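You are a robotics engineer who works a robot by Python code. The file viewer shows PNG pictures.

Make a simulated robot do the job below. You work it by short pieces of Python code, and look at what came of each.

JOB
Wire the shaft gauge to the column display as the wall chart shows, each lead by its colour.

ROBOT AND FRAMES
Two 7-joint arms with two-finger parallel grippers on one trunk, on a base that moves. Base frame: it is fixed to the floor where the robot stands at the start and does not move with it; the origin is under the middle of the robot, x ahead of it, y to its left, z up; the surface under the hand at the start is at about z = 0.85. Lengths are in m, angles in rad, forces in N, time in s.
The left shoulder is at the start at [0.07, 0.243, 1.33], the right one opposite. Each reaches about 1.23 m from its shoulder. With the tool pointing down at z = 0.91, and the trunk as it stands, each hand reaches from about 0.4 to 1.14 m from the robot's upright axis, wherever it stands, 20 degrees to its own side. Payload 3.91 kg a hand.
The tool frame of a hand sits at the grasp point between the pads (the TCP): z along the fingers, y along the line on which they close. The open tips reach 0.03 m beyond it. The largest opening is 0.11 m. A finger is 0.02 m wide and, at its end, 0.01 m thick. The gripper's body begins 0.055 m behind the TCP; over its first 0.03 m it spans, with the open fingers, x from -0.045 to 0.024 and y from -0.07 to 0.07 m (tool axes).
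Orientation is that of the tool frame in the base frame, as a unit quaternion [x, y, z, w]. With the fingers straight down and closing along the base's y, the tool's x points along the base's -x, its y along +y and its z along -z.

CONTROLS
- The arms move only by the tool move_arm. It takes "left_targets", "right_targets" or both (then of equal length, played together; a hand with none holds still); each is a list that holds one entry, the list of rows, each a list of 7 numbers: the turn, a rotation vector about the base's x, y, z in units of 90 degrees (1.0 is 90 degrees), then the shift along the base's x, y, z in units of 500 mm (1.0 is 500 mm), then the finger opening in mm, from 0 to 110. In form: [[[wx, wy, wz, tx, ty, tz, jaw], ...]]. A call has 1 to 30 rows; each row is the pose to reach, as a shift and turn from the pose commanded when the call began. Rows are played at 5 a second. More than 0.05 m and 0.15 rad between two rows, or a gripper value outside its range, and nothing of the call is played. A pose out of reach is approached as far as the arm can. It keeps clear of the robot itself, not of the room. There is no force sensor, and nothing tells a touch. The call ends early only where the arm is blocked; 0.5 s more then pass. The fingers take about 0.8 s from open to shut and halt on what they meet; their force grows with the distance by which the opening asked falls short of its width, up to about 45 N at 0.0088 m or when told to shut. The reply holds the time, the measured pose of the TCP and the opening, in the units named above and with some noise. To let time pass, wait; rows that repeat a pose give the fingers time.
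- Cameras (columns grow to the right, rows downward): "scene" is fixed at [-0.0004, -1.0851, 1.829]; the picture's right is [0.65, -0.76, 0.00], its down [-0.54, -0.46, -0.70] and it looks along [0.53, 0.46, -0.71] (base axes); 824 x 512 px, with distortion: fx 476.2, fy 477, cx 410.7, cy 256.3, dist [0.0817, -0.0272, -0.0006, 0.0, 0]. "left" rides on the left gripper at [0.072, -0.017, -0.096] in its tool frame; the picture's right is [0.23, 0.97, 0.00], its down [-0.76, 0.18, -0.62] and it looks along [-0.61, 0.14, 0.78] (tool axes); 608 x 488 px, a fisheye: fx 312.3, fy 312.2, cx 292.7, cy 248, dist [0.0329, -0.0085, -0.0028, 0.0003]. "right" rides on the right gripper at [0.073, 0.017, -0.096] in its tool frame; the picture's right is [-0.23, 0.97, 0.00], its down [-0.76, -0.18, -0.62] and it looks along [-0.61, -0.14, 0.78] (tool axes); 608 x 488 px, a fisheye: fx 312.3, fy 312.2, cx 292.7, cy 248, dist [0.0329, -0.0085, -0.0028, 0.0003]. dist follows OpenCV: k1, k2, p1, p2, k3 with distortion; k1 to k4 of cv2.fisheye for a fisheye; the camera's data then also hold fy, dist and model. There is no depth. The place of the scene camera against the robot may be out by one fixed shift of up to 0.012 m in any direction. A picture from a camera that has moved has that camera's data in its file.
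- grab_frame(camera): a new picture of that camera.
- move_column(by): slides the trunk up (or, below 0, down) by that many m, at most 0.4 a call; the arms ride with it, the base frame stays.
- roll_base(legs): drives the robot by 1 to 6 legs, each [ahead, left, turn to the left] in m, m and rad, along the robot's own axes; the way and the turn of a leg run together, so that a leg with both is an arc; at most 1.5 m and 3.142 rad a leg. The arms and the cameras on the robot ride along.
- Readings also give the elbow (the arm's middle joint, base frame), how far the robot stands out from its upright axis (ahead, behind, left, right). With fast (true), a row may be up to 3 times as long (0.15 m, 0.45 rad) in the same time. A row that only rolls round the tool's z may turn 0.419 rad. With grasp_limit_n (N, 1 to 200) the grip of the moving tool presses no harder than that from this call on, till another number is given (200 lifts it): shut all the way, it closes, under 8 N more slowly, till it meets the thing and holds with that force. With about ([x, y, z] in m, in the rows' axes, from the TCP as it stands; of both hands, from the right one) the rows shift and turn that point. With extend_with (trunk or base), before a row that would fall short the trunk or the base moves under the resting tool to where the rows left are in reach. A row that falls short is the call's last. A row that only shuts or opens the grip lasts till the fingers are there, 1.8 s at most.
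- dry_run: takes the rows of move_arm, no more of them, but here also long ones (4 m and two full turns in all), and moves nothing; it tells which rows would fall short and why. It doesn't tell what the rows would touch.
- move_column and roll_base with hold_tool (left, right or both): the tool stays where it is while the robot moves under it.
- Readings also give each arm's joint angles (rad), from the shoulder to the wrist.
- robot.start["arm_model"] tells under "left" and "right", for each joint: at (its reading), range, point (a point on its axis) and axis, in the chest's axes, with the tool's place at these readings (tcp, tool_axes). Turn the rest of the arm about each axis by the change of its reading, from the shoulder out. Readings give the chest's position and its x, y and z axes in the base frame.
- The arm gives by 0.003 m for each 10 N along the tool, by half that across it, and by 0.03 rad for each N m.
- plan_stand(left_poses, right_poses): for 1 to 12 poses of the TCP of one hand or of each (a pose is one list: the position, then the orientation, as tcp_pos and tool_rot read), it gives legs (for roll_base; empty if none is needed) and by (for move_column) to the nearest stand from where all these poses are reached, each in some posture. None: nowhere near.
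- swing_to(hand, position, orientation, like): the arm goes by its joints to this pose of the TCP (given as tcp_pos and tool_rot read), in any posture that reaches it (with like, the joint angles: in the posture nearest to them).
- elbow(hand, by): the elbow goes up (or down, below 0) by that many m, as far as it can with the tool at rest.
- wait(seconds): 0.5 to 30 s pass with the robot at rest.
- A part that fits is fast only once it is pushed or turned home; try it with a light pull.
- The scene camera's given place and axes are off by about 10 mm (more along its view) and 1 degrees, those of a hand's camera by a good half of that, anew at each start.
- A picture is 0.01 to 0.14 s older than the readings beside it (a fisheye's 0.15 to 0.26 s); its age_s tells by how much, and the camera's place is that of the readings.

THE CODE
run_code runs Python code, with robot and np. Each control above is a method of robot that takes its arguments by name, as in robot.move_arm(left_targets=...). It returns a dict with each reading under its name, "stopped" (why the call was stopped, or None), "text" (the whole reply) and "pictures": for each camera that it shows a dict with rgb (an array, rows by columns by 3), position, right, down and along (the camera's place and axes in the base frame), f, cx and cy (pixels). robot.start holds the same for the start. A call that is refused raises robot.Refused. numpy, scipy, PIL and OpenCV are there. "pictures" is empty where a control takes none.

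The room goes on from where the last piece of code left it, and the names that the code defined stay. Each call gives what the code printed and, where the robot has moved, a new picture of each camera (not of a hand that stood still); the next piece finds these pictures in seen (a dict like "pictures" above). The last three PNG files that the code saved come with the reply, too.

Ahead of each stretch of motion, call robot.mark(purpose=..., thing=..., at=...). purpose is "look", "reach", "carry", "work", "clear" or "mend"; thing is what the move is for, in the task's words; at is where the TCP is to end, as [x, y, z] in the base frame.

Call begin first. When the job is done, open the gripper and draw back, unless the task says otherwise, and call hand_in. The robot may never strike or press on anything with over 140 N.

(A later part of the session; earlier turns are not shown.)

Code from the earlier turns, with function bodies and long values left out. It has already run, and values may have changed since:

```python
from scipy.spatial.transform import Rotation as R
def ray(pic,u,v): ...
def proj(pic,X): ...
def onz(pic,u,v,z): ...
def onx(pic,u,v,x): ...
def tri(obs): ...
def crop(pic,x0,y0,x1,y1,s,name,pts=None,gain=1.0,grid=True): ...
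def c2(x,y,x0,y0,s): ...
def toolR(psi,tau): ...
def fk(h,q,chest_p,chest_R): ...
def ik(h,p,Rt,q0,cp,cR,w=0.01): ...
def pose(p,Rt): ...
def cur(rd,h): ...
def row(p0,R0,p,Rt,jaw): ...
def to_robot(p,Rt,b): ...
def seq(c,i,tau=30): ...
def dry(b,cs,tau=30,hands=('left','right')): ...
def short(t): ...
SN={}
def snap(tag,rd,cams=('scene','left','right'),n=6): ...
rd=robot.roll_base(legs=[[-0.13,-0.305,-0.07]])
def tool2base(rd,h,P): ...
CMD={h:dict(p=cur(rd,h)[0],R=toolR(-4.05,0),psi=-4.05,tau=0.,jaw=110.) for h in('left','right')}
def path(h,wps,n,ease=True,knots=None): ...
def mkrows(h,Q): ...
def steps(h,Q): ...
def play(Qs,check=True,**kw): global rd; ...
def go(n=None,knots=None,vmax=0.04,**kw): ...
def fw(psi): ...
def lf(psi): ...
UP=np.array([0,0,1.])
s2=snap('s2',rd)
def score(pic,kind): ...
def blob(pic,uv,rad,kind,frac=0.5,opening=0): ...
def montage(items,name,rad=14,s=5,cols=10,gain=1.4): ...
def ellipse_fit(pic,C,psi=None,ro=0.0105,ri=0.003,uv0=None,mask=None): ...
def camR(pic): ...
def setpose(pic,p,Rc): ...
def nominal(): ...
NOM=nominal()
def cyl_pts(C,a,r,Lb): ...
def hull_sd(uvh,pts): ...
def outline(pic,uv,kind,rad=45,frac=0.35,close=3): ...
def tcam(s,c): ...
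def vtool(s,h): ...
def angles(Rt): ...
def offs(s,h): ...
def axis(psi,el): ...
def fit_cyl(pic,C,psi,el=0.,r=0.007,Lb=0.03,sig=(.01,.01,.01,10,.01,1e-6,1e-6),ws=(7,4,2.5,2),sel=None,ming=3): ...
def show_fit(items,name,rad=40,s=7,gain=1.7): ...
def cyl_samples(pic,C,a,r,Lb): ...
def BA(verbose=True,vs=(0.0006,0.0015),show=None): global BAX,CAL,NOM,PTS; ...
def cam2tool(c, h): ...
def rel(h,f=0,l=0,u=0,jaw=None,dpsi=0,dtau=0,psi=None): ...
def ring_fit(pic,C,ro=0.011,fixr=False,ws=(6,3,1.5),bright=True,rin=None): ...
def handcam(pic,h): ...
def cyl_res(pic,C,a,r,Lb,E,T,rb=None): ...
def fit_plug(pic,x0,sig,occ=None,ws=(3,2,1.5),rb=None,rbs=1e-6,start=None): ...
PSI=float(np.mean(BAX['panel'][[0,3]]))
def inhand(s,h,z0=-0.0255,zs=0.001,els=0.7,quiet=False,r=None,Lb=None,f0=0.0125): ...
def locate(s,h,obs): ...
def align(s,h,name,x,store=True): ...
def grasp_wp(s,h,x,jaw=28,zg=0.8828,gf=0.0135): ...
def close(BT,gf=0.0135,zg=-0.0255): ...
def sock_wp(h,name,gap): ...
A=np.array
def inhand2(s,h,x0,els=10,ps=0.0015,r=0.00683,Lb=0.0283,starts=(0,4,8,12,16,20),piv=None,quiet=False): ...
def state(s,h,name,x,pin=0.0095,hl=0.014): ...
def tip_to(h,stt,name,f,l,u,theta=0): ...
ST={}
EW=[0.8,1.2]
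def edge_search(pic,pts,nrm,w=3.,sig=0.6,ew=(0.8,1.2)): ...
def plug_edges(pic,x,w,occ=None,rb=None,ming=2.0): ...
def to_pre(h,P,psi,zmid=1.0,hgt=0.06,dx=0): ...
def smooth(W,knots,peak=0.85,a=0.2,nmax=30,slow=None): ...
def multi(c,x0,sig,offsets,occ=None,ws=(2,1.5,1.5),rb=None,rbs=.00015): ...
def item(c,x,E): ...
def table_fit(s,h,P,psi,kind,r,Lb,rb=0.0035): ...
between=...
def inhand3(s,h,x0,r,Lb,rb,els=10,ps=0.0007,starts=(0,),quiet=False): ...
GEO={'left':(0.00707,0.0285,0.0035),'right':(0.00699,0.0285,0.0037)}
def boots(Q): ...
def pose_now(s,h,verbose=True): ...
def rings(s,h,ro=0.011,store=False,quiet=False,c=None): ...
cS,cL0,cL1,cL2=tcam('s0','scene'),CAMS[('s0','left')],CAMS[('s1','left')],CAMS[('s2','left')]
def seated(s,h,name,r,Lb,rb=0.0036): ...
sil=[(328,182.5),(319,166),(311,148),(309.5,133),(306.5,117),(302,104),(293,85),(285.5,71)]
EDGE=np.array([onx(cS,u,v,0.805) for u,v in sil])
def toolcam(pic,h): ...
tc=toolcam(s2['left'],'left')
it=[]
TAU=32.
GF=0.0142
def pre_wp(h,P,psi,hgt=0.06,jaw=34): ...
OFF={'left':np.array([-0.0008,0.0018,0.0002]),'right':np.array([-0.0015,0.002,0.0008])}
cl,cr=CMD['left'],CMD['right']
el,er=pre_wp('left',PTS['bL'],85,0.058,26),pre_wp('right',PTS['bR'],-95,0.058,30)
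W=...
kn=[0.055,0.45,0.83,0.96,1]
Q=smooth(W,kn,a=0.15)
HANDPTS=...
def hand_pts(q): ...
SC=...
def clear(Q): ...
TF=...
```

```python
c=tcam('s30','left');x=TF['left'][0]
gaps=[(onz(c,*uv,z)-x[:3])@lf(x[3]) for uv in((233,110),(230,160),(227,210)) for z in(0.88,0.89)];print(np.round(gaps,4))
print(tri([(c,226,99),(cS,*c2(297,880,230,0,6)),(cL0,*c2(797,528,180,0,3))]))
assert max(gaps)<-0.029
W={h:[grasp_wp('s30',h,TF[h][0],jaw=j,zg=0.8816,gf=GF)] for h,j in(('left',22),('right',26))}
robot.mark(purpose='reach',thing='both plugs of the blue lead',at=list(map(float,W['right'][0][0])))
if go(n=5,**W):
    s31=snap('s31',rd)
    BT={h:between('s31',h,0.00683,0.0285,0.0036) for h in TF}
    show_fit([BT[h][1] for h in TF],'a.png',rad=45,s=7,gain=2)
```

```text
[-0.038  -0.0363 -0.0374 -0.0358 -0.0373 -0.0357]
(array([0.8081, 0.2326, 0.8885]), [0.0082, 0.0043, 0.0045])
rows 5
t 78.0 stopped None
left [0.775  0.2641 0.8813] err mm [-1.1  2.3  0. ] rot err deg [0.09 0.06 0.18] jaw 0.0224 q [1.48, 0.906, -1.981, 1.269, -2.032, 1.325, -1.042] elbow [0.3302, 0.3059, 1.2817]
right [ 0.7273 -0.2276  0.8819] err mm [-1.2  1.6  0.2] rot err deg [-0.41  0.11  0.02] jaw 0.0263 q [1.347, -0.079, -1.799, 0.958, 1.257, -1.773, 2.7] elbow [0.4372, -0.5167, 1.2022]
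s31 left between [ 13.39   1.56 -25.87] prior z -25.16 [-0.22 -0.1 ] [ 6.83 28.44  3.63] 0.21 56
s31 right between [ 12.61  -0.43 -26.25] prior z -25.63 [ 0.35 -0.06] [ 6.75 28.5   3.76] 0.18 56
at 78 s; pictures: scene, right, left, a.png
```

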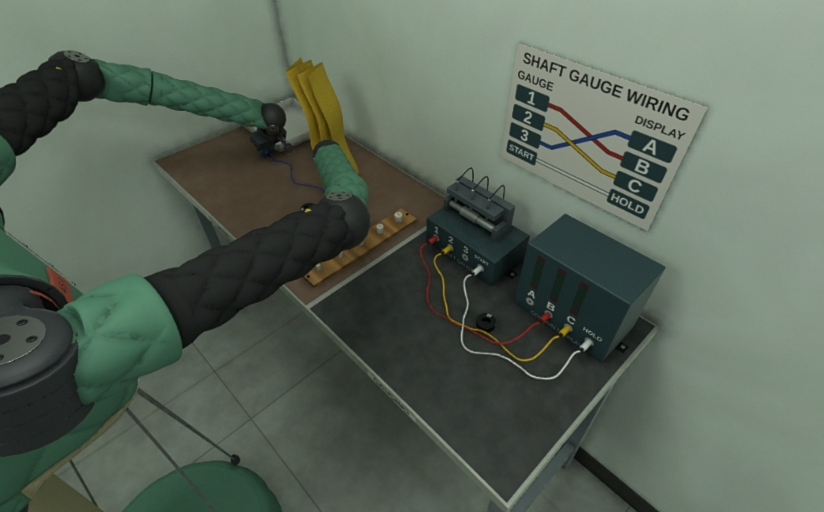

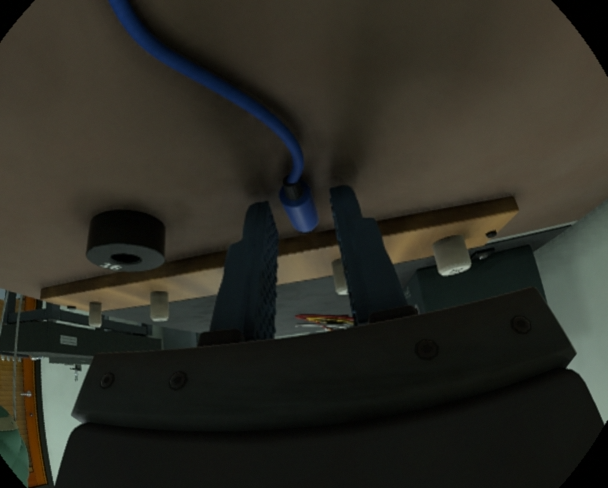

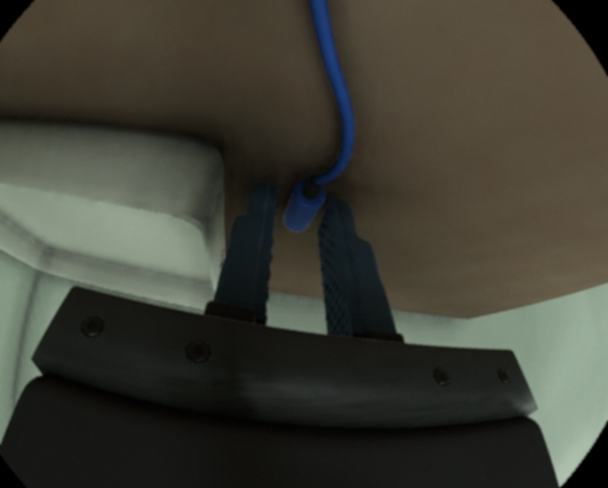

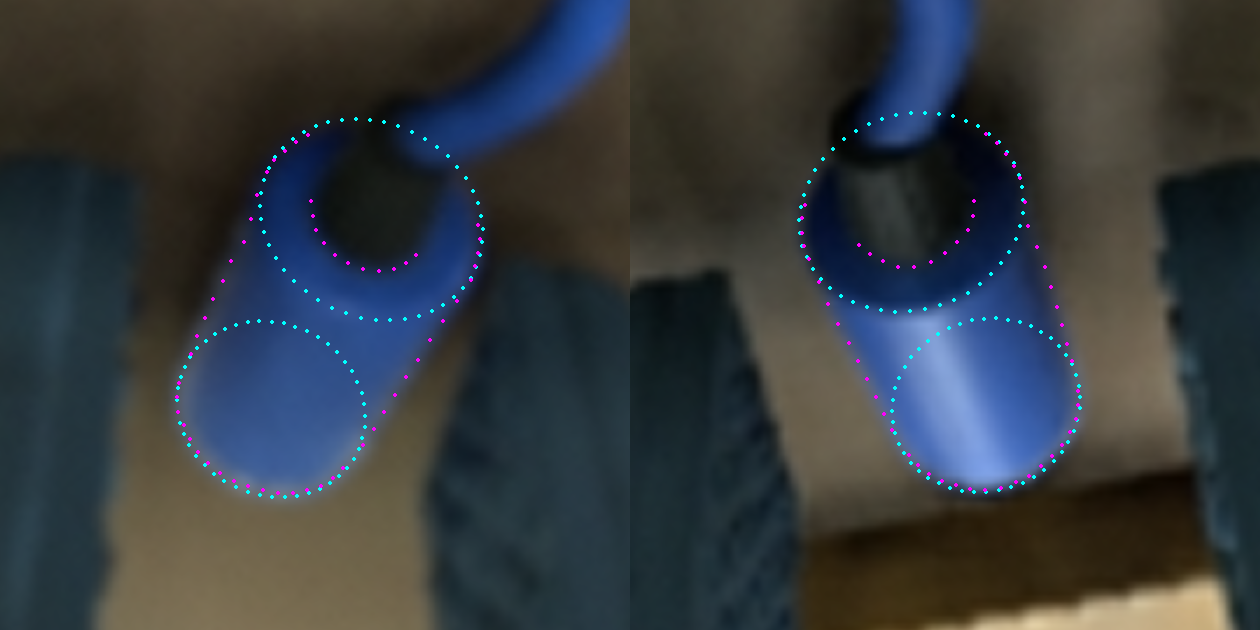

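```python
robot.mark(purpose='reach',thing='both plugs of the blue lead',at=list(map(float,CMD['right']['p'])))
play({h:np.array([rel(h,np.clip(x[0]-GF,-.003,.003),x[1],np.clip(x[2]+0.0252,-.001,0),j) for j in(18,0)]) for h,(x,_) in BT.items()})
s32=snap('s32',rd)
GEO={'left':(0.00683,0.0285,0.0036),'right':(0.00677,0.0285,0.00375)}
R0={h:inhand3('s32',h,[GF,0,-0.0254],*GEO[h],els=0.3) for h in GEO};IH0={h:R0[h][0] for h in GEO};IH=dict(IH0)
show_fit([R0[h][1] for h in GEO],'a.png',rad=45,s=7,gain=2.2)
cl,cr=CMD['left'],CMD['right']
OFF={'left':np.array([-0.0008,0.0028,0.0]),'right':np.array([-0.0018,0.0012,0.0003])}
el,er=sock_wp('left','3',0.016),sock_wp('right','A',0.016)
W={'left':[(A([0.768,0.252,0.965]),83,36,0),(A([0.665,0.14,1.09]),66,46,0),(A([0.575,-0.19,1.105]),36,50,0),(A([0.555,-0.47,1.06]),8,48,0),(el[0]-0.06*fw(PSI)+0.012*UP+[0,0.005,0],PSI,TAU+2,0),el],
   'right':[(A([0.722,-0.232,0.965]),-89,35,0),(A([0.655,-0.315,1.09]),-72,45,0),(A([0.555,-0.59,1.105]),-42,50,0),(A([0.535,-0.755,1.06]),-15,48,0),(er[0]-0.06*fw(PSI)+0.012*UP+[0,0.002,0],PSI,TAU+2,0),er]}
kn=[0.07,0.24,0.53,0.77,0.95,1]
Q=smooth(W,kn,a=0.12)
print(robot.dry_run(**{h+'_targets':[mkrows(h,Q[h])] for h in W})['text'])
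print(boots(Q)[0].round(3));clear(Q)
```

```text
t 78.7 stopped None
left [0.7741 0.2631 0.8818] err mm [-0.3  1.9  1.2] rot err deg [0.09 0.06 0.18] jaw 0.0118 q [1.48, 0.906, -1.981, 1.272, -2.032, 1.325, -1.04] elbow [0.3302, 0.3059, 1.2817]
right [ 0.7271 -0.226   0.8813] err mm [-1.2  1.5  0.6] rot err deg [ 0.06 -0.25  0.03] jaw 0.0119 q [1.347, -0.079, -1.798, 0.96, 1.253, -1.768, 2.704] elbow [0.4372, -0.5167, 1.2022]
s32 left in hand [ 15.33   0.1  -24.76] [-0.17 -0.05] [ 6.85 28.5   3.64] 0.18 38 31.4
s32 right in hand [ 13.62   0.3  -23.75] [0.27 0.06] [ 6.88 28.51  3.78] 0.16 36 29.8
rows 30 [array([0.046, 0.089]), array([0.043, 0.085])]
every row is in reach
[0.467 0.468 0.467 0.465 0.461 0.457 0.452 0.446 0.439 0.434 0.43  0.426 0.421 0.414 0.404 0.392 0.376 0.36  0.342 0.324 0.304 0.282 0.262 0.247 0.233 0.223
 0.216 0.214 0.214 0.214]
0 [ 0.774  0.261  0.887 84.013] [  0.728  -0.228   0.887 -95.939] [0.101 0.091 0.85  0.856 0.057 0.071 0.811 0.856] 0.29
1 [ 0.774  0.26   0.906 83.92 ] [  0.728  -0.228   0.906 -94.391] [0.095 0.087 0.849 0.875 0.066 0.072 0.809 0.875] 0.28
2 [ 0.771  0.257  0.937 83.549] [  0.725  -0.23    0.937 -91.7  ] [0.087 0.07  0.847 0.907 0.079 0.079 0.803 0.907] 0.28
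3 [ 0.764  0.248  0.979 82.468] [  0.719  -0.234   0.979 -87.471] [0.084 0.048 0.839 0.949 0.093 0.096 0.794 0.949] 0.26
4 [ 0.745  0.23   1.017 79.636] [  0.707  -0.247   1.017 -83.613] [0.08  0.045 0.819 0.987 0.114 0.123 0.782 0.987] 0.24
5 [ 0.721  0.207  1.047 75.887] [  0.692  -0.264   1.047 -80.224] [0.063 0.07  0.793 1.018 0.141 0.155 0.766 1.018] 0.23
6 [ 0.694  0.18   1.072 71.583] [  0.676  -0.284   1.072 -76.8  ] [0.061 0.112 0.763 1.044 0.17  0.189 0.748 1.044] 0.21
7 [ 0.668  0.146  1.089 66.783] [  0.658  -0.31    1.089 -72.757] [0.08  0.154 0.734 1.061 0.204 0.228 0.727 1.061] 0.2
8 [ 0.649  0.105  1.094 62.059] [  0.64   -0.343   1.094 -68.05 ] [0.094 0.192 0.711 1.066 0.244 0.271 0.706 1.066] 0.2
9 [ 0.633  0.063  1.097 57.897] [  0.623  -0.38    1.097 -63.866] [0.12  0.228 0.691 1.07  0.286 0.314 0.686 1.069] 0.2
10 [ 0.618  0.019  1.1   54.028] [  0.607  -0.418   1.1   -59.973] [0.145 0.263 0.673 1.072 0.329 0.358 0.667 1.072] 0.2
11 [ 0.606 -0.025  1.102 50.295] [  0.593  -0.457   1.102 -56.22 ] [0.163 0.294 0.656 1.075 0.371 0.402 0.648 1.074] 0.2
12 [ 0.596 -0.069  1.103 46.589] [  0.58   -0.495   1.103 -52.505] [0.183 0.326 0.641 1.076 0.414 0.446 0.632 1.076] 0.21
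13 [ 0.586 -0.114  1.104 42.813] [  0.568  -0.533   1.104 -48.738] [0.208 0.357 0.628 1.077 0.455 0.489 0.616 1.077] 0.21
14 [ 0.579 -0.159  1.105 38.864] [  0.559  -0.568   1.105 -44.822] [0.235 0.387 0.621 1.078 0.493 0.53  0.603 1.078] 0.22
15 [ 0.573 -0.204  1.105 34.621] [  0.553  -0.6     1.105 -40.638] [0.267 0.416 0.615 1.078 0.529 0.568 0.595 1.078] 0.22
16 [ 0.569 -0.25   1.103 30.239] [  0.549  -0.63    1.103 -36.244] [0.294 0.444 0.609 1.076 0.562 0.604 0.59  1.076] 0.22
17 [ 0.565 -0.295  1.098 25.809] [  0.545  -0.658   1.098 -31.77 ] [0.322 0.471 0.604 1.071 0.592 0.639 0.585 1.071] 0.22
18 [ 0.561 -0.34   1.092 21.341] [  0.541  -0.685   1.092 -27.289] [0.353 0.498 0.599 1.064 0.621 0.672 0.581 1.064] 0.23
19 [ 0.558 -0.385  1.083 16.833] [  0.538  -0.711   1.083 -22.873] [0.388 0.523 0.595 1.056 0.65  0.704 0.577 1.056] 0.23
20 [ 0.556 -0.429  1.073 12.281] [  0.536  -0.735   1.073 -18.621] [0.424 0.547 0.591 1.045 0.674 0.733 0.573 1.045] 0.23
21 [ 0.555 -0.473  1.059  7.671] [  0.535  -0.756   1.059 -14.746] [0.459 0.568 0.588 1.031 0.694 0.758 0.571 1.031] 0.23
22 [ 0.567 -0.509  1.034  3.448] [  0.547  -0.772   1.033 -11.649] [0.471 0.573 0.597 1.006 0.697 0.768 0.581 1.005] 0.23
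23 [ 0.589 -0.536  1.004  0.028] [ 0.57  -0.782  1.004 -9.277] [0.476 0.567 0.617 0.975 0.692 0.767 0.602 0.975] 0.23
24 [ 0.616 -0.558  0.975 -2.747] [ 0.597 -0.791  0.974 -7.411] [0.476 0.558 0.644 0.945 0.682 0.761 0.627 0.944] 0.22
25 [ 0.647 -0.577  0.948 -4.799] [ 0.629 -0.799  0.947 -6.061] [0.467 0.549 0.676 0.918 0.672 0.748 0.657 0.916] 0.22
26 [ 0.683 -0.592  0.929 -5.565] [ 0.665 -0.807  0.927 -5.565] [0.461 0.542 0.711 0.898 0.666 0.736 0.693 0.897] 0.22
27 [ 0.714 -0.598  0.922 -5.565] [ 0.695 -0.811  0.92  -5.565] [0.457 0.534 0.741 0.891 0.662 0.728 0.722 0.89 ] 0.21
28 [ 0.732 -0.601  0.919 -5.565] [ 0.714 -0.813  0.918 -5.565] [0.453 0.53  0.76  0.888 0.659 0.724 0.741 0.887] 0.21
29 [ 0.739 -0.601  0.918 -5.565] [ 0.72  -0.814  0.917 -5.565] [0.452 0.528 0.766 0.887 0.658 0.722 0.747 0.886] 0.21
at 79 s; pictures: scene, right, left, a.png
```

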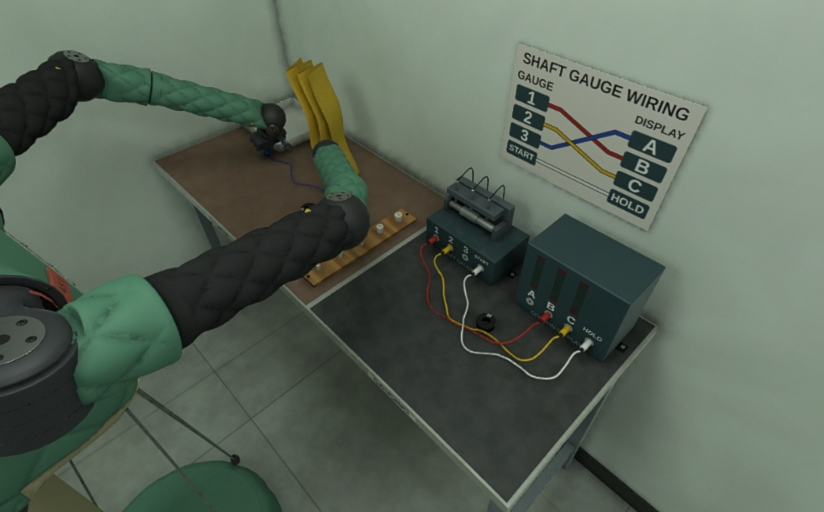

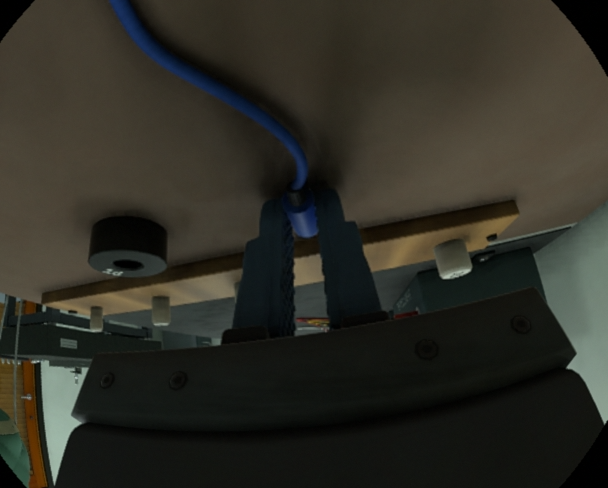

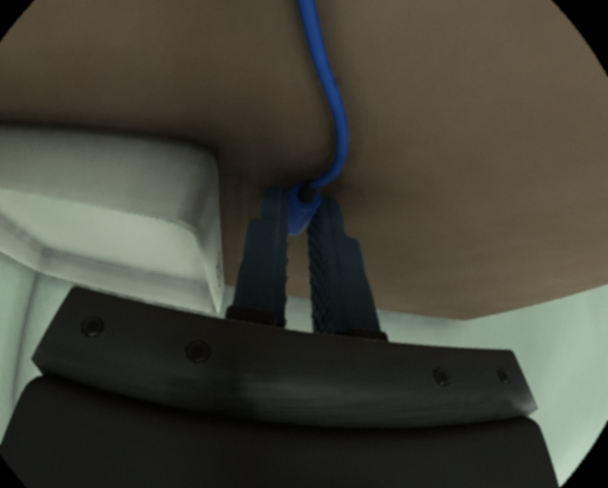

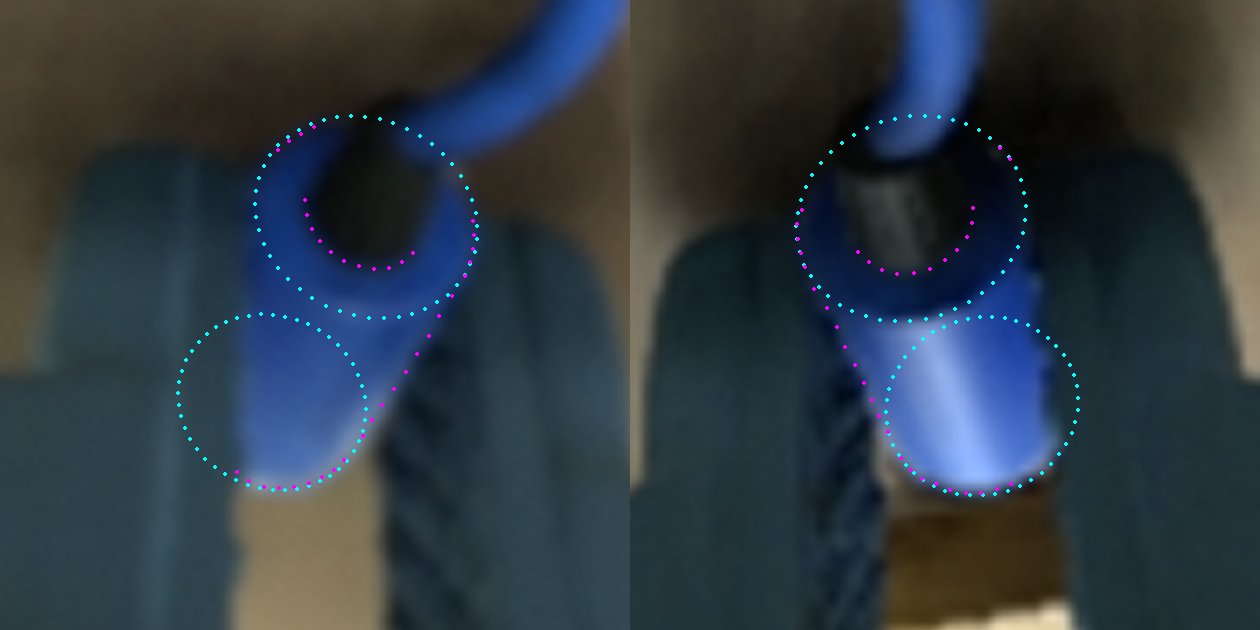

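```python
W['left'][0]=(A([0.755,0.256,0.96]),83,33,0);W['left'][1]=(A([0.65,0.155,1.085]),65,44,0)
W['right'][0]=(A([0.718,-0.228,0.96]),-90,33,0);W['right'][1]=(A([0.645,-0.305,1.085]),-71,44,0)
Q=smooth(W,kn,a=0.12)
print(boots(Q)[0].max(),min(np.linalg.norm(hand_pts(q)[1]-SC,axis=1).min()-0.045 for q in Q['left']),min(np.linalg.norm(hand_pts(q)[0][:,None]-SC,axis=2).min() for q in Q['left']))
robot.mark(purpose='carry',thing='blue lead to gauge socket 3 and display socket A',at=list(map(float,er[0])))
if play(Q):
    s33=snap('s33',rd);it=[]
    for h,n in(('left','3'),('right','A')):
        x,i=inhand3('s33',h,IH0[h],*GEO[h],starts=(-3,0,3,6,9,12,15,18,21));it.append(i);IH[h]=x;ST[h]=state('s33',h,n,x)
    show_fit(it,'a.png',rad=45,s=7,gain=2.2)
```

```text
rows 30 [array([0.046, 0.103]), array([0.043, 0.097])]
0.46722411432931077 0.06532490949176616 0.08401714874303957
t 85.8 stopped None
left [ 0.7377 -0.5992  0.919 ] err mm [-1.   1.9  0.8] rot err deg [ 0.24 -0.09  0.15] jaw 0.0118 q [1.475, 0.01, -1.92, 1.262, -2.171, 1.091, -1.641] elbow [0.4799, -0.139, 1.2701]
right [ 0.7191 -0.8121  0.9176] err mm [-0.9  1.8  0.6] rot err deg [ 0.06  0.14 -0.03] jaw 0.0119 q [1.632, 0.958, -2.126, 1.614, 1.026, -0.682, 1.04] elbow [0.2222, -1.0022, 1.332]
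s33 left in hand [ 15.18  -0.23 -24.62] [-0.66  0.5 ] [ 6.87 28.5   3.59] 0.2 37 29.0
   rings {'1': (40, [-0.01, -0.05]), '2': (44, [-0.01, 0.02]), 'START': (43, [-0.03, -0.02])} [-0.5 -2.  -1. ]
left 3 face [-15.74  -2.55   0.07] tip [-6.24 -2.66  0.18] yaw,pitch [-0.66  0.64] body f -36.1
s33 right in hand [ 13.9    0.19 -24.14] [ 0.19 -0.1 ] [ 6.74 28.5   3.72] 0.22 38 30.6
   rings {'START': (40, [0.01, 0.03]), 'A': (19, [-0.05, -0.22]), 'B': (39, [-0.19, -0.07]), 'C': (44, [-0.03, 0.03]), 'HOLD': (38, [0.28, 0.08])} [ 1.  -2.3 -0.9]
right A face [-15.31  -1.44  -0.55] tip [-5.81 -1.4  -0.59] yaw,pitch [ 0.21 -0.23] body f -34.0
at 86 s; pictures: scene, right, left, a.png
```

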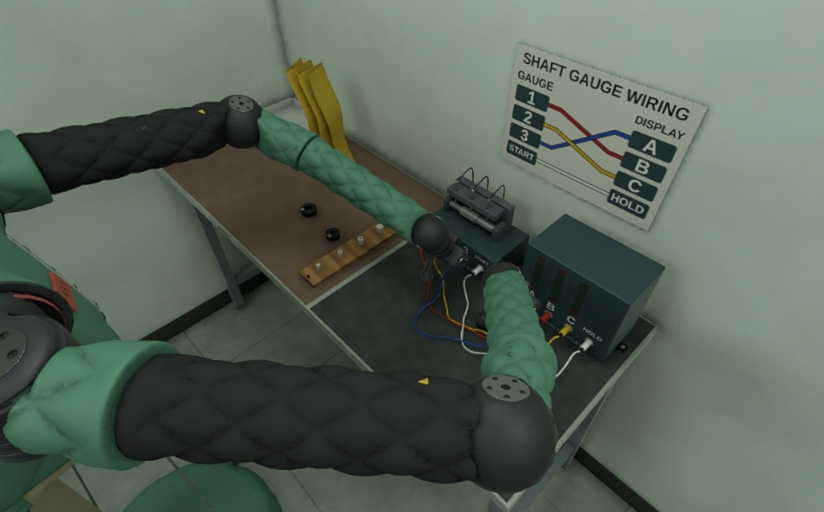

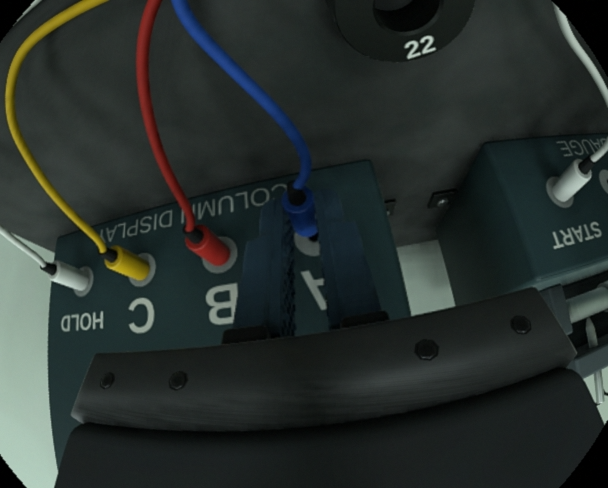

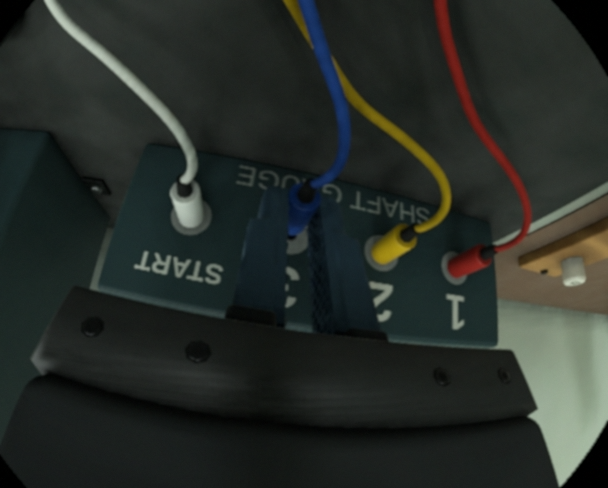

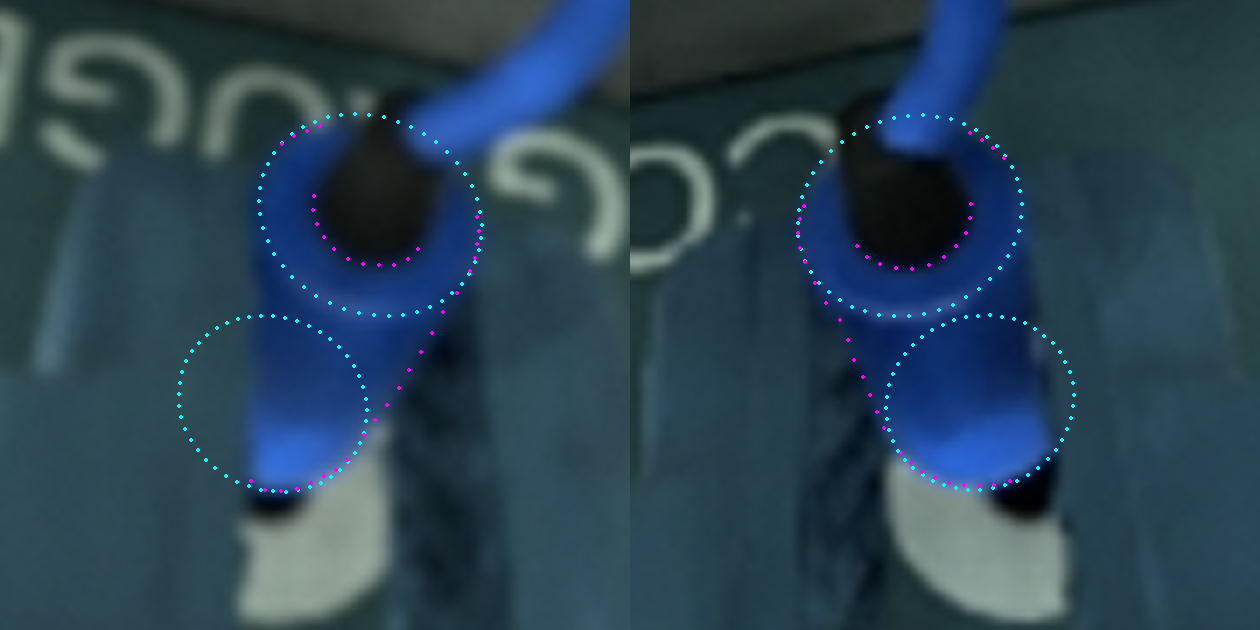

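```python
W={h:[tip_to(h,ST[h],n,-0.003,0,0.0005)] for h,n in(('left','3'),('right','A'))}
robot.mark(purpose='carry',thing='blue plugs onto the axes of sockets 3 and A',at=list(map(float,W['right'][0][0])))
go(n=2,**W)
s34=snap('s34',rd);it=[]
for h,n in(('left','3'),('right','A')):
    x,i=inhand3('s34',h,IH0[h],*GEO[h],starts=(-1,1),els=1.5);it.append(i);ST[h]=state('s34',h,n,x)
it2=[]
EW[:]=[1.0,0.6]
it2=[seated('s34','right','HOLD',0.00695,0.0286),seated('s34','right','START',0.00695,0.0286),seated('s34','left','START',0.00702,0.0286)]
EW[:]=[0.3,1.4]
show_fit(it,'a.png',rad=45,s=7,gain=2.2);show_fit(it2,'b.png',rad=34,s=7,gain=1.6)
```

```text
rows 2
t 86.6 stopped None
left [ 0.7423 -0.5957  0.9204] err mm [0.2 3.1 1.9] rot err deg [ 0.24 -0.09  0.15] jaw 0.0118 q [1.475, 0.012, -1.918, 1.255, -2.168, 1.087, -1.649] elbow [0.4827, -0.1363, 1.2634]
right [ 0.7218 -0.8103  0.9191] err mm [-1.1  2.4  1. ] rot err deg [ 0.06  0.14 -0.03] jaw 0.0119 q [1.632, 0.955, -2.124, 1.609, 1.031, -0.682, 1.035] elbow [0.2227, -1.0018, 1.3322]
s34 left in hand [ 15.27  -0.07 -24.81] [-0.22 -0.04] [ 6.83 28.5   3.59] 0.2 38 29.7
   rings {'1': (42, [0.01, -0.03]), '2': (45, [-0.03, 0.05]), '3': (13, [0.2, -0.03]), 'START': (45, [-0.04, -0.01])} [-0.2 -0.3  0.4]
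left 3 face [-11.98   1.05  -0.03] tip [-2.48  1.01 -0.02] yaw,pitch [-0.27  0.11] body f -32.5
s34 right in hand [ 13.87   0.22 -24.1 ] [0.32 0.05] [ 6.74 28.5   3.73] 0.2 38 31.1
   rings {'START': (40, [0.1, -0.04]), 'A': (13, [-0.36, -0.07]), 'B': (43, [-0.06, -0.07]), 'C': (41, [-0.04, 0.06]), 'HOLD': (44, [0.14, 0.05])} [-2.  -1.  -0.2]
right A face [-12.96   0.4    0.65] tip [-3.46  0.47  0.64] yaw,pitch [ 0.37 -0.02] body f -31.7
s34 right HOLD seated: centre-socket [-14.65   0.6   -0.01] [-5.79  0.2 ] [ 7.06 28.07  3.6 ] 0.36
s34 right START seated: centre-socket [-13.44   0.74   0.  ] [-3.73  0.39] [ 6.92 28.55  3.77] 0.31
s34 left START seated: centre-socket [-13.71  -0.27   0.  ] [-5.91 -0.25] [ 6.99 28.78  3.52] 0.37
at 87 s; pictures: scene, left, a.png, b.png
```

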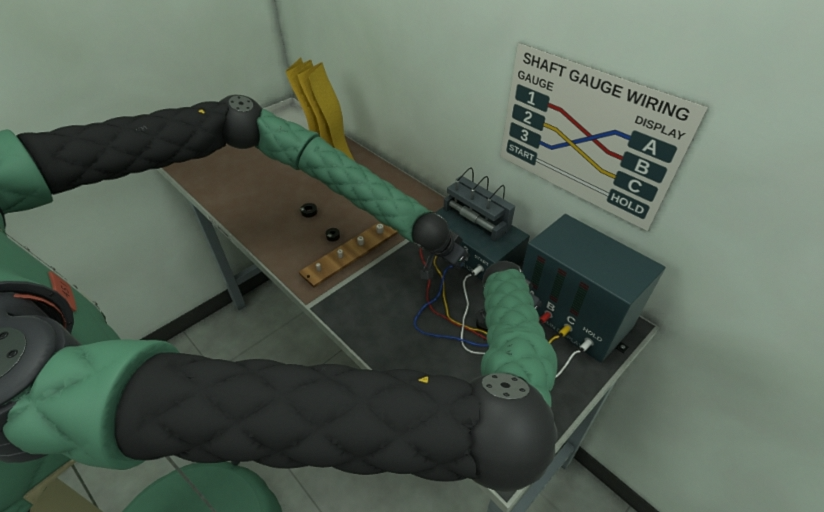

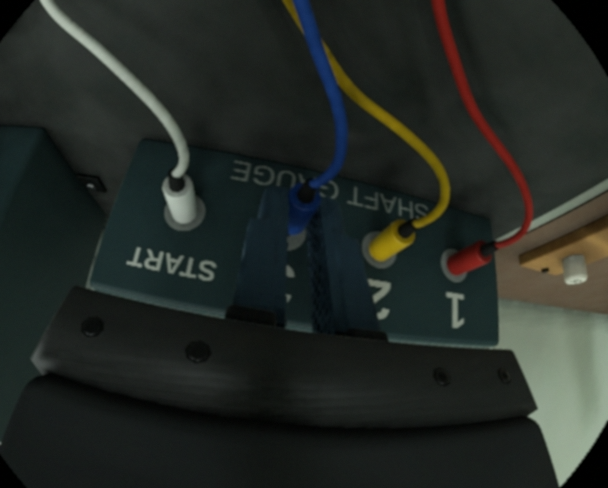

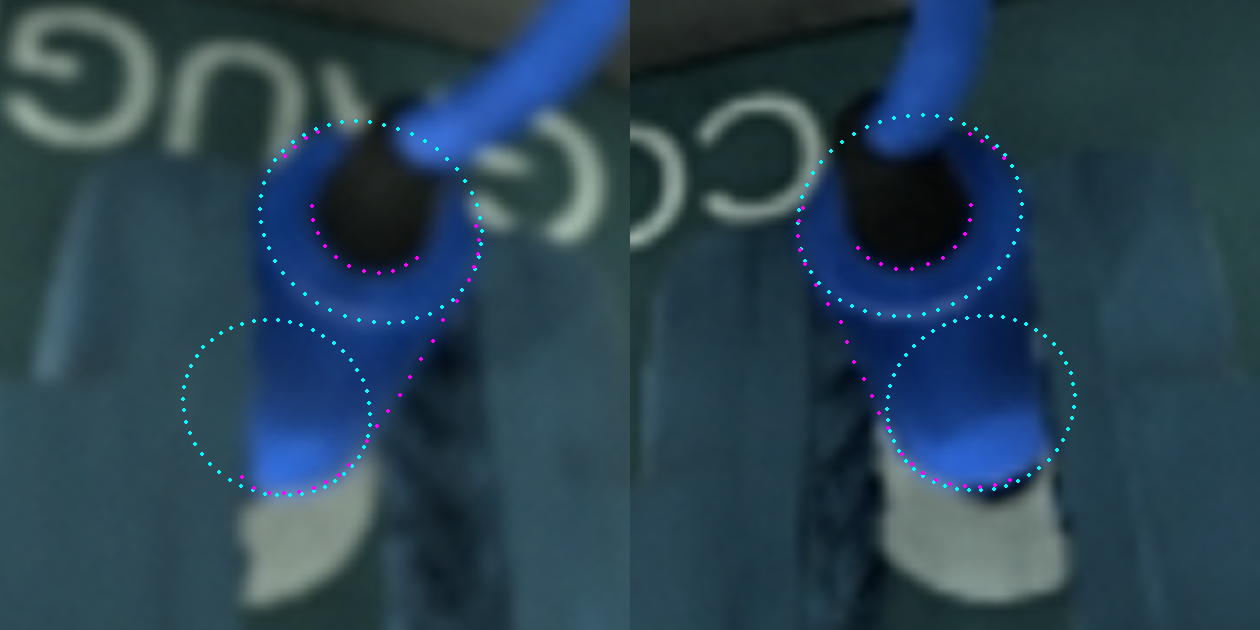

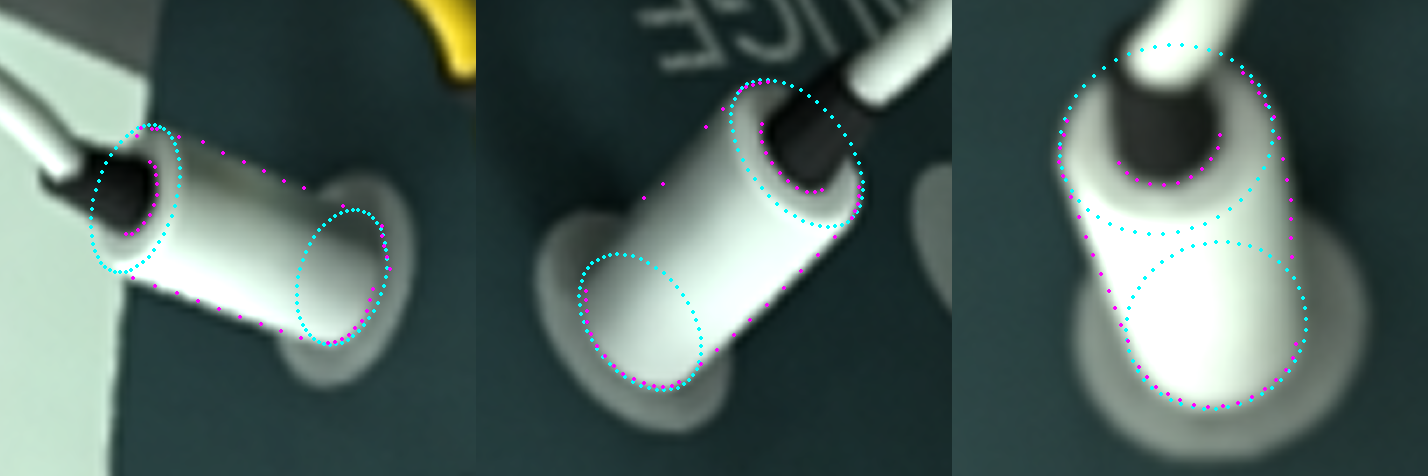

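```python
Q={}
for h in('left','right'):
    t=ST[h]['tip']
    Q[h]=np.array([rel(h,d-t[0],-t[1],0.0005-t[2],psi=PSI) for d in(-0.0018,0.0003,0.003,0.0055,0.008)])
robot.mark(purpose='work',thing='blue plugs into sockets 3 and A',at=list(map(float,Q['right'][-1][:3])))
play(Q)
s35=snap('s35',rd);it=[];print(rd['chest position'])
for h,n in(('left','3'),('right','A')):
    x,i=inhand3('s35',h,IH0[h],*GEO[h],starts=(-3,0,3),els=3);it.append(i);ST[h]=state('s35',h,n,x)
show_fit(it,'a.png',rad=45,s=7,gain=2.2)
```

```text
t 87.9 stopped None
left [ 0.7479 -0.5986  0.9206] err mm [-4.6  2.2  1.5] rot err deg [0.29 0.38 0.04] jaw 0.0118 q [1.471, 0.0, -1.915, 1.22, -2.149, 1.08, -1.679] elbow [0.4795, -0.1434, 1.2628]
right [ 0.7286 -0.8127  0.919 ] err mm [-5.7  1.6  1.1] rot err deg [0.19 0.49 0.  ] jaw 0.0119 q [1.642, 0.935, -2.142, 1.58, 1.073, -0.668, 1.009] elbow [0.2279, -0.9928, 1.3339]
[-0.128, -0.3141, 1.3299]
s35 left in hand [ 15.25  -0.14 -24.8 ] [-0.54 -0.15] [ 6.84 28.5   3.58] 0.18 37 29.4
   rings {'1': (42, [-0.06, -0.01]), '2': (45, [0.09, -0.03]), 'START': (40, [-0.07, 0.0])} [-1.2 -1.1 -0.7]
left 3 face [-6.37 -0.38  0.36] tip [ 3.13 -0.47  0.28] yaw,pitch [-0.51 -0.5 ] body f -26.0
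s35 right in hand [ 14.01   0.13 -24.23] [0.11 0.2 ] [ 6.72 28.5   3.74] 0.19 38 30.1
   rings {'START': (40, [0.05, 0.01]), 'B': (43, [-0.06, -0.08]), 'C': (41, [-0.1, -0.05]), 'HOLD': (45, [0.12, 0.09])} [-2.4 -0.7 -0.7]
right A face [-7.33  0.17  1.01] tip [2.17 0.21 0.95] yaw,pitch [ 0.22 -0.36] body f -25.4
at 88 s; pictures: scene, right, left, a.png
```

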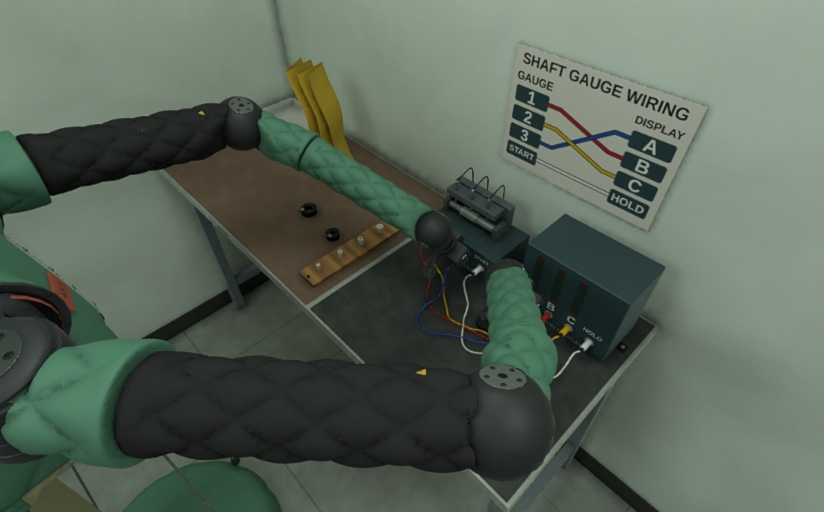

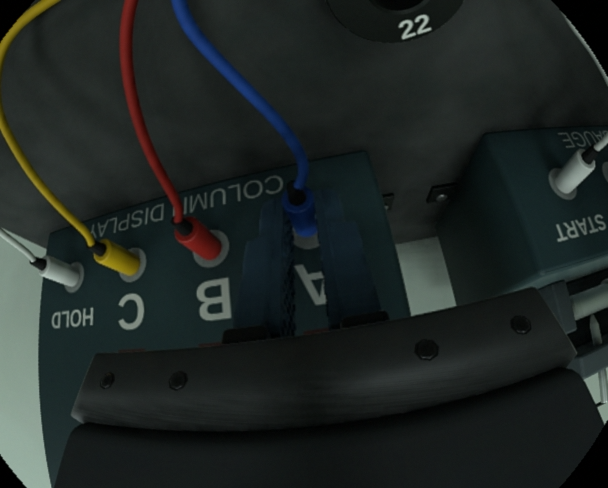

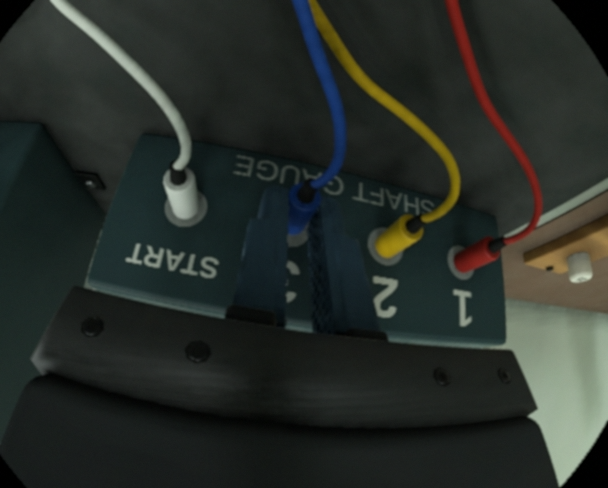

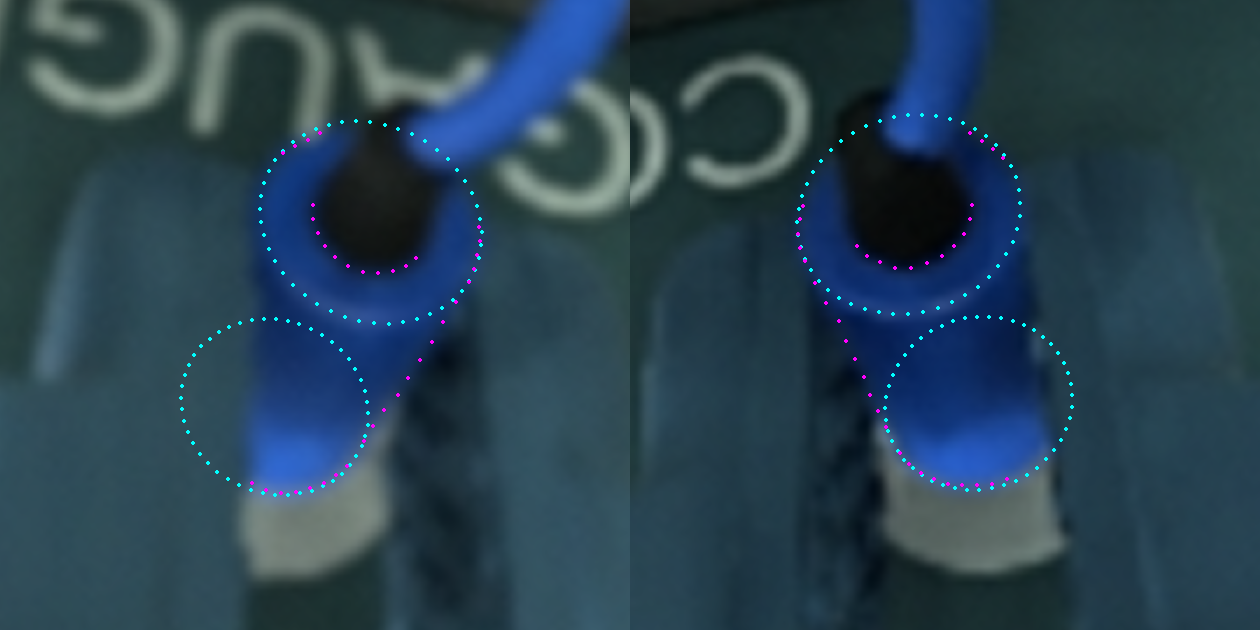

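```python
Q={h:np.array([rel(h,d*k,0,-0.0008*k,psi=PSI) for k in(0.25,0.52,0.8,1)]) for h,d in(('left',0.009),('right',0.0085))}
robot.mark(purpose='work',thing='press the blue plugs home in sockets 3 and A',at=list(map(float,Q['right'][-1][:3])))
play(Q)
s36=snap('s36',rd);it=[];print(rd['chest position'])
for h,n in(('left','3'),('right','A')):
    x,i=inhand3('s36',h,IH0[h],*GEO[h],starts=(-3,0,3),els=3);it.append(i);ST[h]=state('s36',h,n,x)
show_fit(it,'a.png',rad=45,s=7,gain=2.2)
```

```text
t 88.9 stopped None
left [ 0.7539 -0.5987  0.9195] err mm [-7.5  3.   1.2] rot err deg [0.52 0.48 0.1 ] jaw 0.0118 q [1.466, -0.009, -1.913, 1.19, -2.136, 1.073, -1.703] elbow [0.479, -0.1496, 1.2615]
right [ 0.7334 -0.8134  0.9203] err mm [-9.3  1.7  3.2] rot err deg [0.21 0.97 0.  ] jaw 0.0119 q [1.637, 0.92, -2.14, 1.553, 1.103, -0.67, 0.984] elbow [0.2392, -0.9881, 1.3353]
[-0.1301, -0.3127, 1.3292]
s36 left in hand [ 15.02  -0.12 -24.74] [-0.2  -0.16] [ 6.85 28.5   3.59] 0.16 37 31.7
   rings {'1': (36, [-0.08, -0.09]), '2': (44, [0.05, 0.04]), 'START': (44, [-0.02, 0.01])} [ 0.4 -0.9 -0.7]
left 3 face [-0.35 -0.35  0.35] tip [ 9.15 -0.36  0.25] yaw,pitch [-0.1  -0.65] body f -19.5
s36 right in hand [ 13.96   0.1  -24.32] [-0.07  0.7 ] [ 6.72 28.5   3.73] 0.15 38 31.9
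   rings {'START': (41, [0.06, -0.04]), 'B': (42, [-0.21, -0.05]), 'C': (44, [-0.03, 0.06]), 'HOLD': (38, [0.29, -0.0])} [-0.3 -1.1 -0.8]
right A face [-1.18  0.28  0.94] tip [8.32 0.27 0.88] yaw,pitch [-0.08 -0.31] body f -18.4
at 89 s; pictures: scene, right, left, a.png
```

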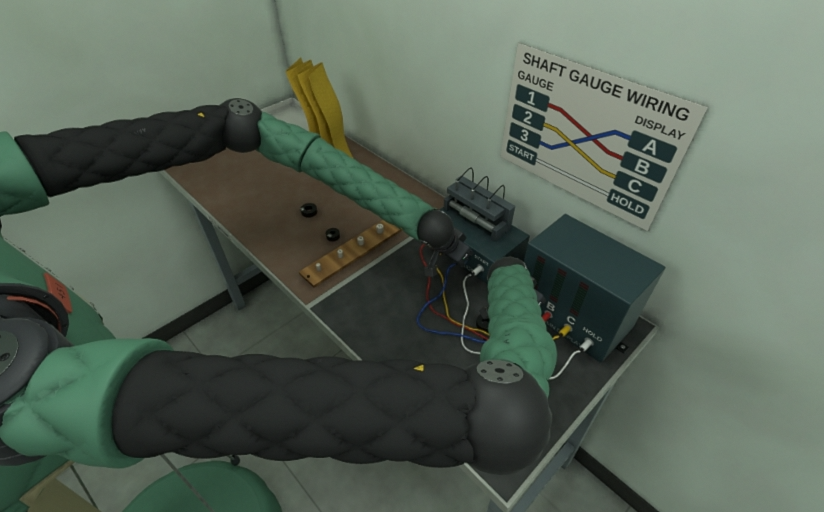

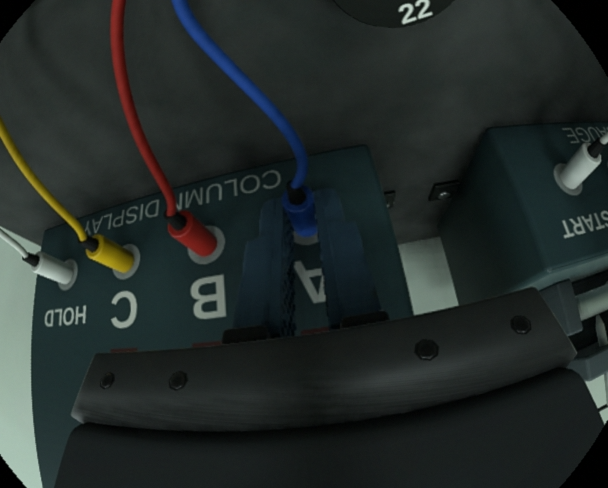

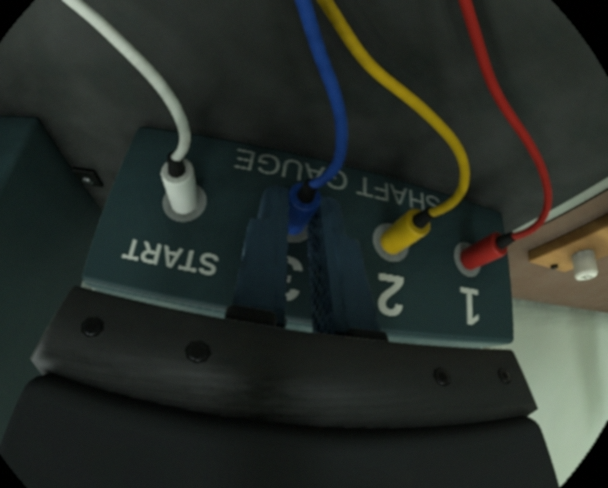

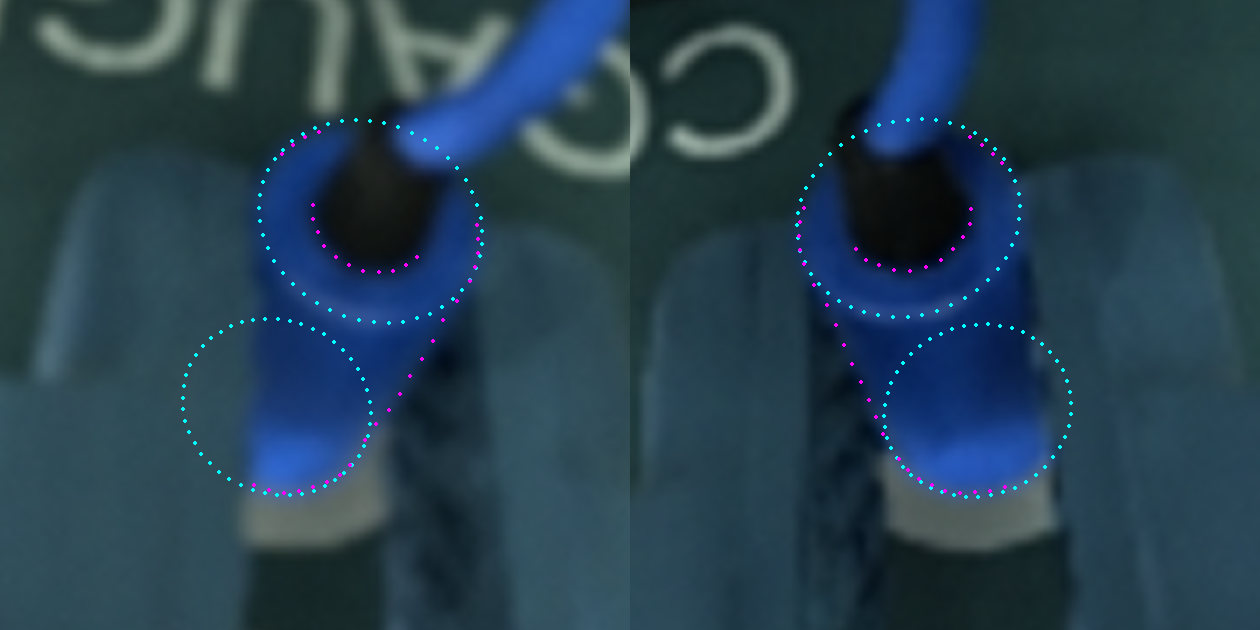

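```python
Q={h:np.array([rel(h,b*k,l*k,u*k,psi=PSI) for k in(0.4,0.82,1)]) for h,b,l,u in(('left',-0.008,0,0.0004),('right',-0.0091,-0.0004,0.0016))}
robot.mark(purpose='work',thing='light pull on the blue plugs',at=list(map(float,Q['right'][-1][:3])))
play(Q)
s37=snap('s37',rd);print(rd['chest position'])
for h,n in(('left','3'),('right','A')):
    x,i=inhand3('s37',h,IH0[h],*GEO[h],starts=(-3,0,3),els=3);ST[h]=state('s37',h,n,x)
def depth(s,h,name,kind):
    EW[:]=[1.0,0.6] if kind=='w' else[0.2,1.4]
    c=pose_now(s,h,False)[2];F=np.stack([fw(PSI),lf(PSI),UP])
    c=setpose(c,F@(c['position']-PTS[name]),F@camR(c))
    sc,x,E,T,e=multi(c,np.r_[-0.0142,0,0,0,0,0.007 if kind=='w' else 0.00683,0.0285],(.003,.00002,.00002,.3,.3,.0002,.0002),[np.r_[d,0,0,0,0] for d in(-.001,0,.001)],rb=0.0036,rbs=.0003)
    return round(x[0]*1e3,2)
for s in('s33','s34','s35'):
    print(s,{h[0]+':'+n:depth(s,h,n,k) for h,n,k in(('left','1','c'),('left','2','c'),('left','START','w'),('right','START','w'),('right','B','c'),('right','C','c'),('right','HOLD','w'))})
EW[:]=[0.3,1.4]
```

```text
t 89.8 stopped None
left [ 0.7536 -0.5985  0.9192] err mm [0.1 2.4 0.5] rot err deg [ 0.16 -0.09  0.01] jaw 0.0118 q [1.471, 0.0, -1.916, 1.216, -2.155, 1.073, -1.677] elbow [0.4819, -0.1449, 1.2647]
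right [ 0.733  -0.8133  0.9199] err mm [-0.6  1.4  1.2] rot err deg [-0.02  0.17 -0.16] jaw 0.0119 q [1.637, 0.934, -2.133, 1.576, 1.059, -0.674, 1.019] elbow [0.2338, -0.9926, 1.3322]
[-0.1265, -0.3158, 1.3292]
s37 left in hand [ 15.01  -0.17 -24.73] [-0.38 -0.11] [ 6.85 28.5   3.6 ] 0.14 37 32.6
   rings {'1': (35, [-0.01, -0.02]), '2': (44, [0.01, 0.01]), 'START': (44, [-0.03, -0.01])} [-0.5 -1.1 -0.6]
left 3 face [-0.29 -0.37  0.35] tip [ 9.21 -0.44  0.35] yaw,pitch [-0.38  0.02] body f -20.5
s37 right in hand [ 13.98   0.1  -24.3 ] [-0.04  0.85] [ 6.71 28.5   3.74] 0.16 38 32.1
   rings {'START': (41, [0.04, 0.01]), 'B': (43, [-0.14, -0.05]), 'C': (44, [-0.04, 0.02]), 'HOLD': (36, [0.23, -0.01])} [ 0.2 -0.6 -1.1]
right A face [-1.17  0.25  0.91] tip [8.33 0.23 1.02] yaw,pitch [-0.12  0.66] body f -19.8
s33 {'l:1': np.float64(-14.45), 'l:2': np.float64(-14.13), 'l:START': np.float64(-13.88), 'r:START': np.float64(-13.95), 'r:B': np.float64(-13.91), 'r:C': np.float64(-14.16), 'r:HOLD': np.float64(-14.51)}
s34 {'l:1': np.float64(-14.41), 'l:2': np.float64(-14.08), 'l:START': np.float64(-13.9), 'r:START': np.float64(-13.84), 'r:B': np.float64(-13.96), 'r:C': np.float64(-14.07), 'r:HOLD': np.float64(-14.14)}
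s35 {'l:1': np.float64(-14.45), 'l:2': np.float64(-14.02), 'l:START': np.float64(-13.76), 'r:START': np.float64(-13.95), 'r:B': np.float64(-13.81), 'r:C': np.float64(-14.05), 'r:HOLD': np.float64(-13.95)}
at 90 s; pictures: scene
```

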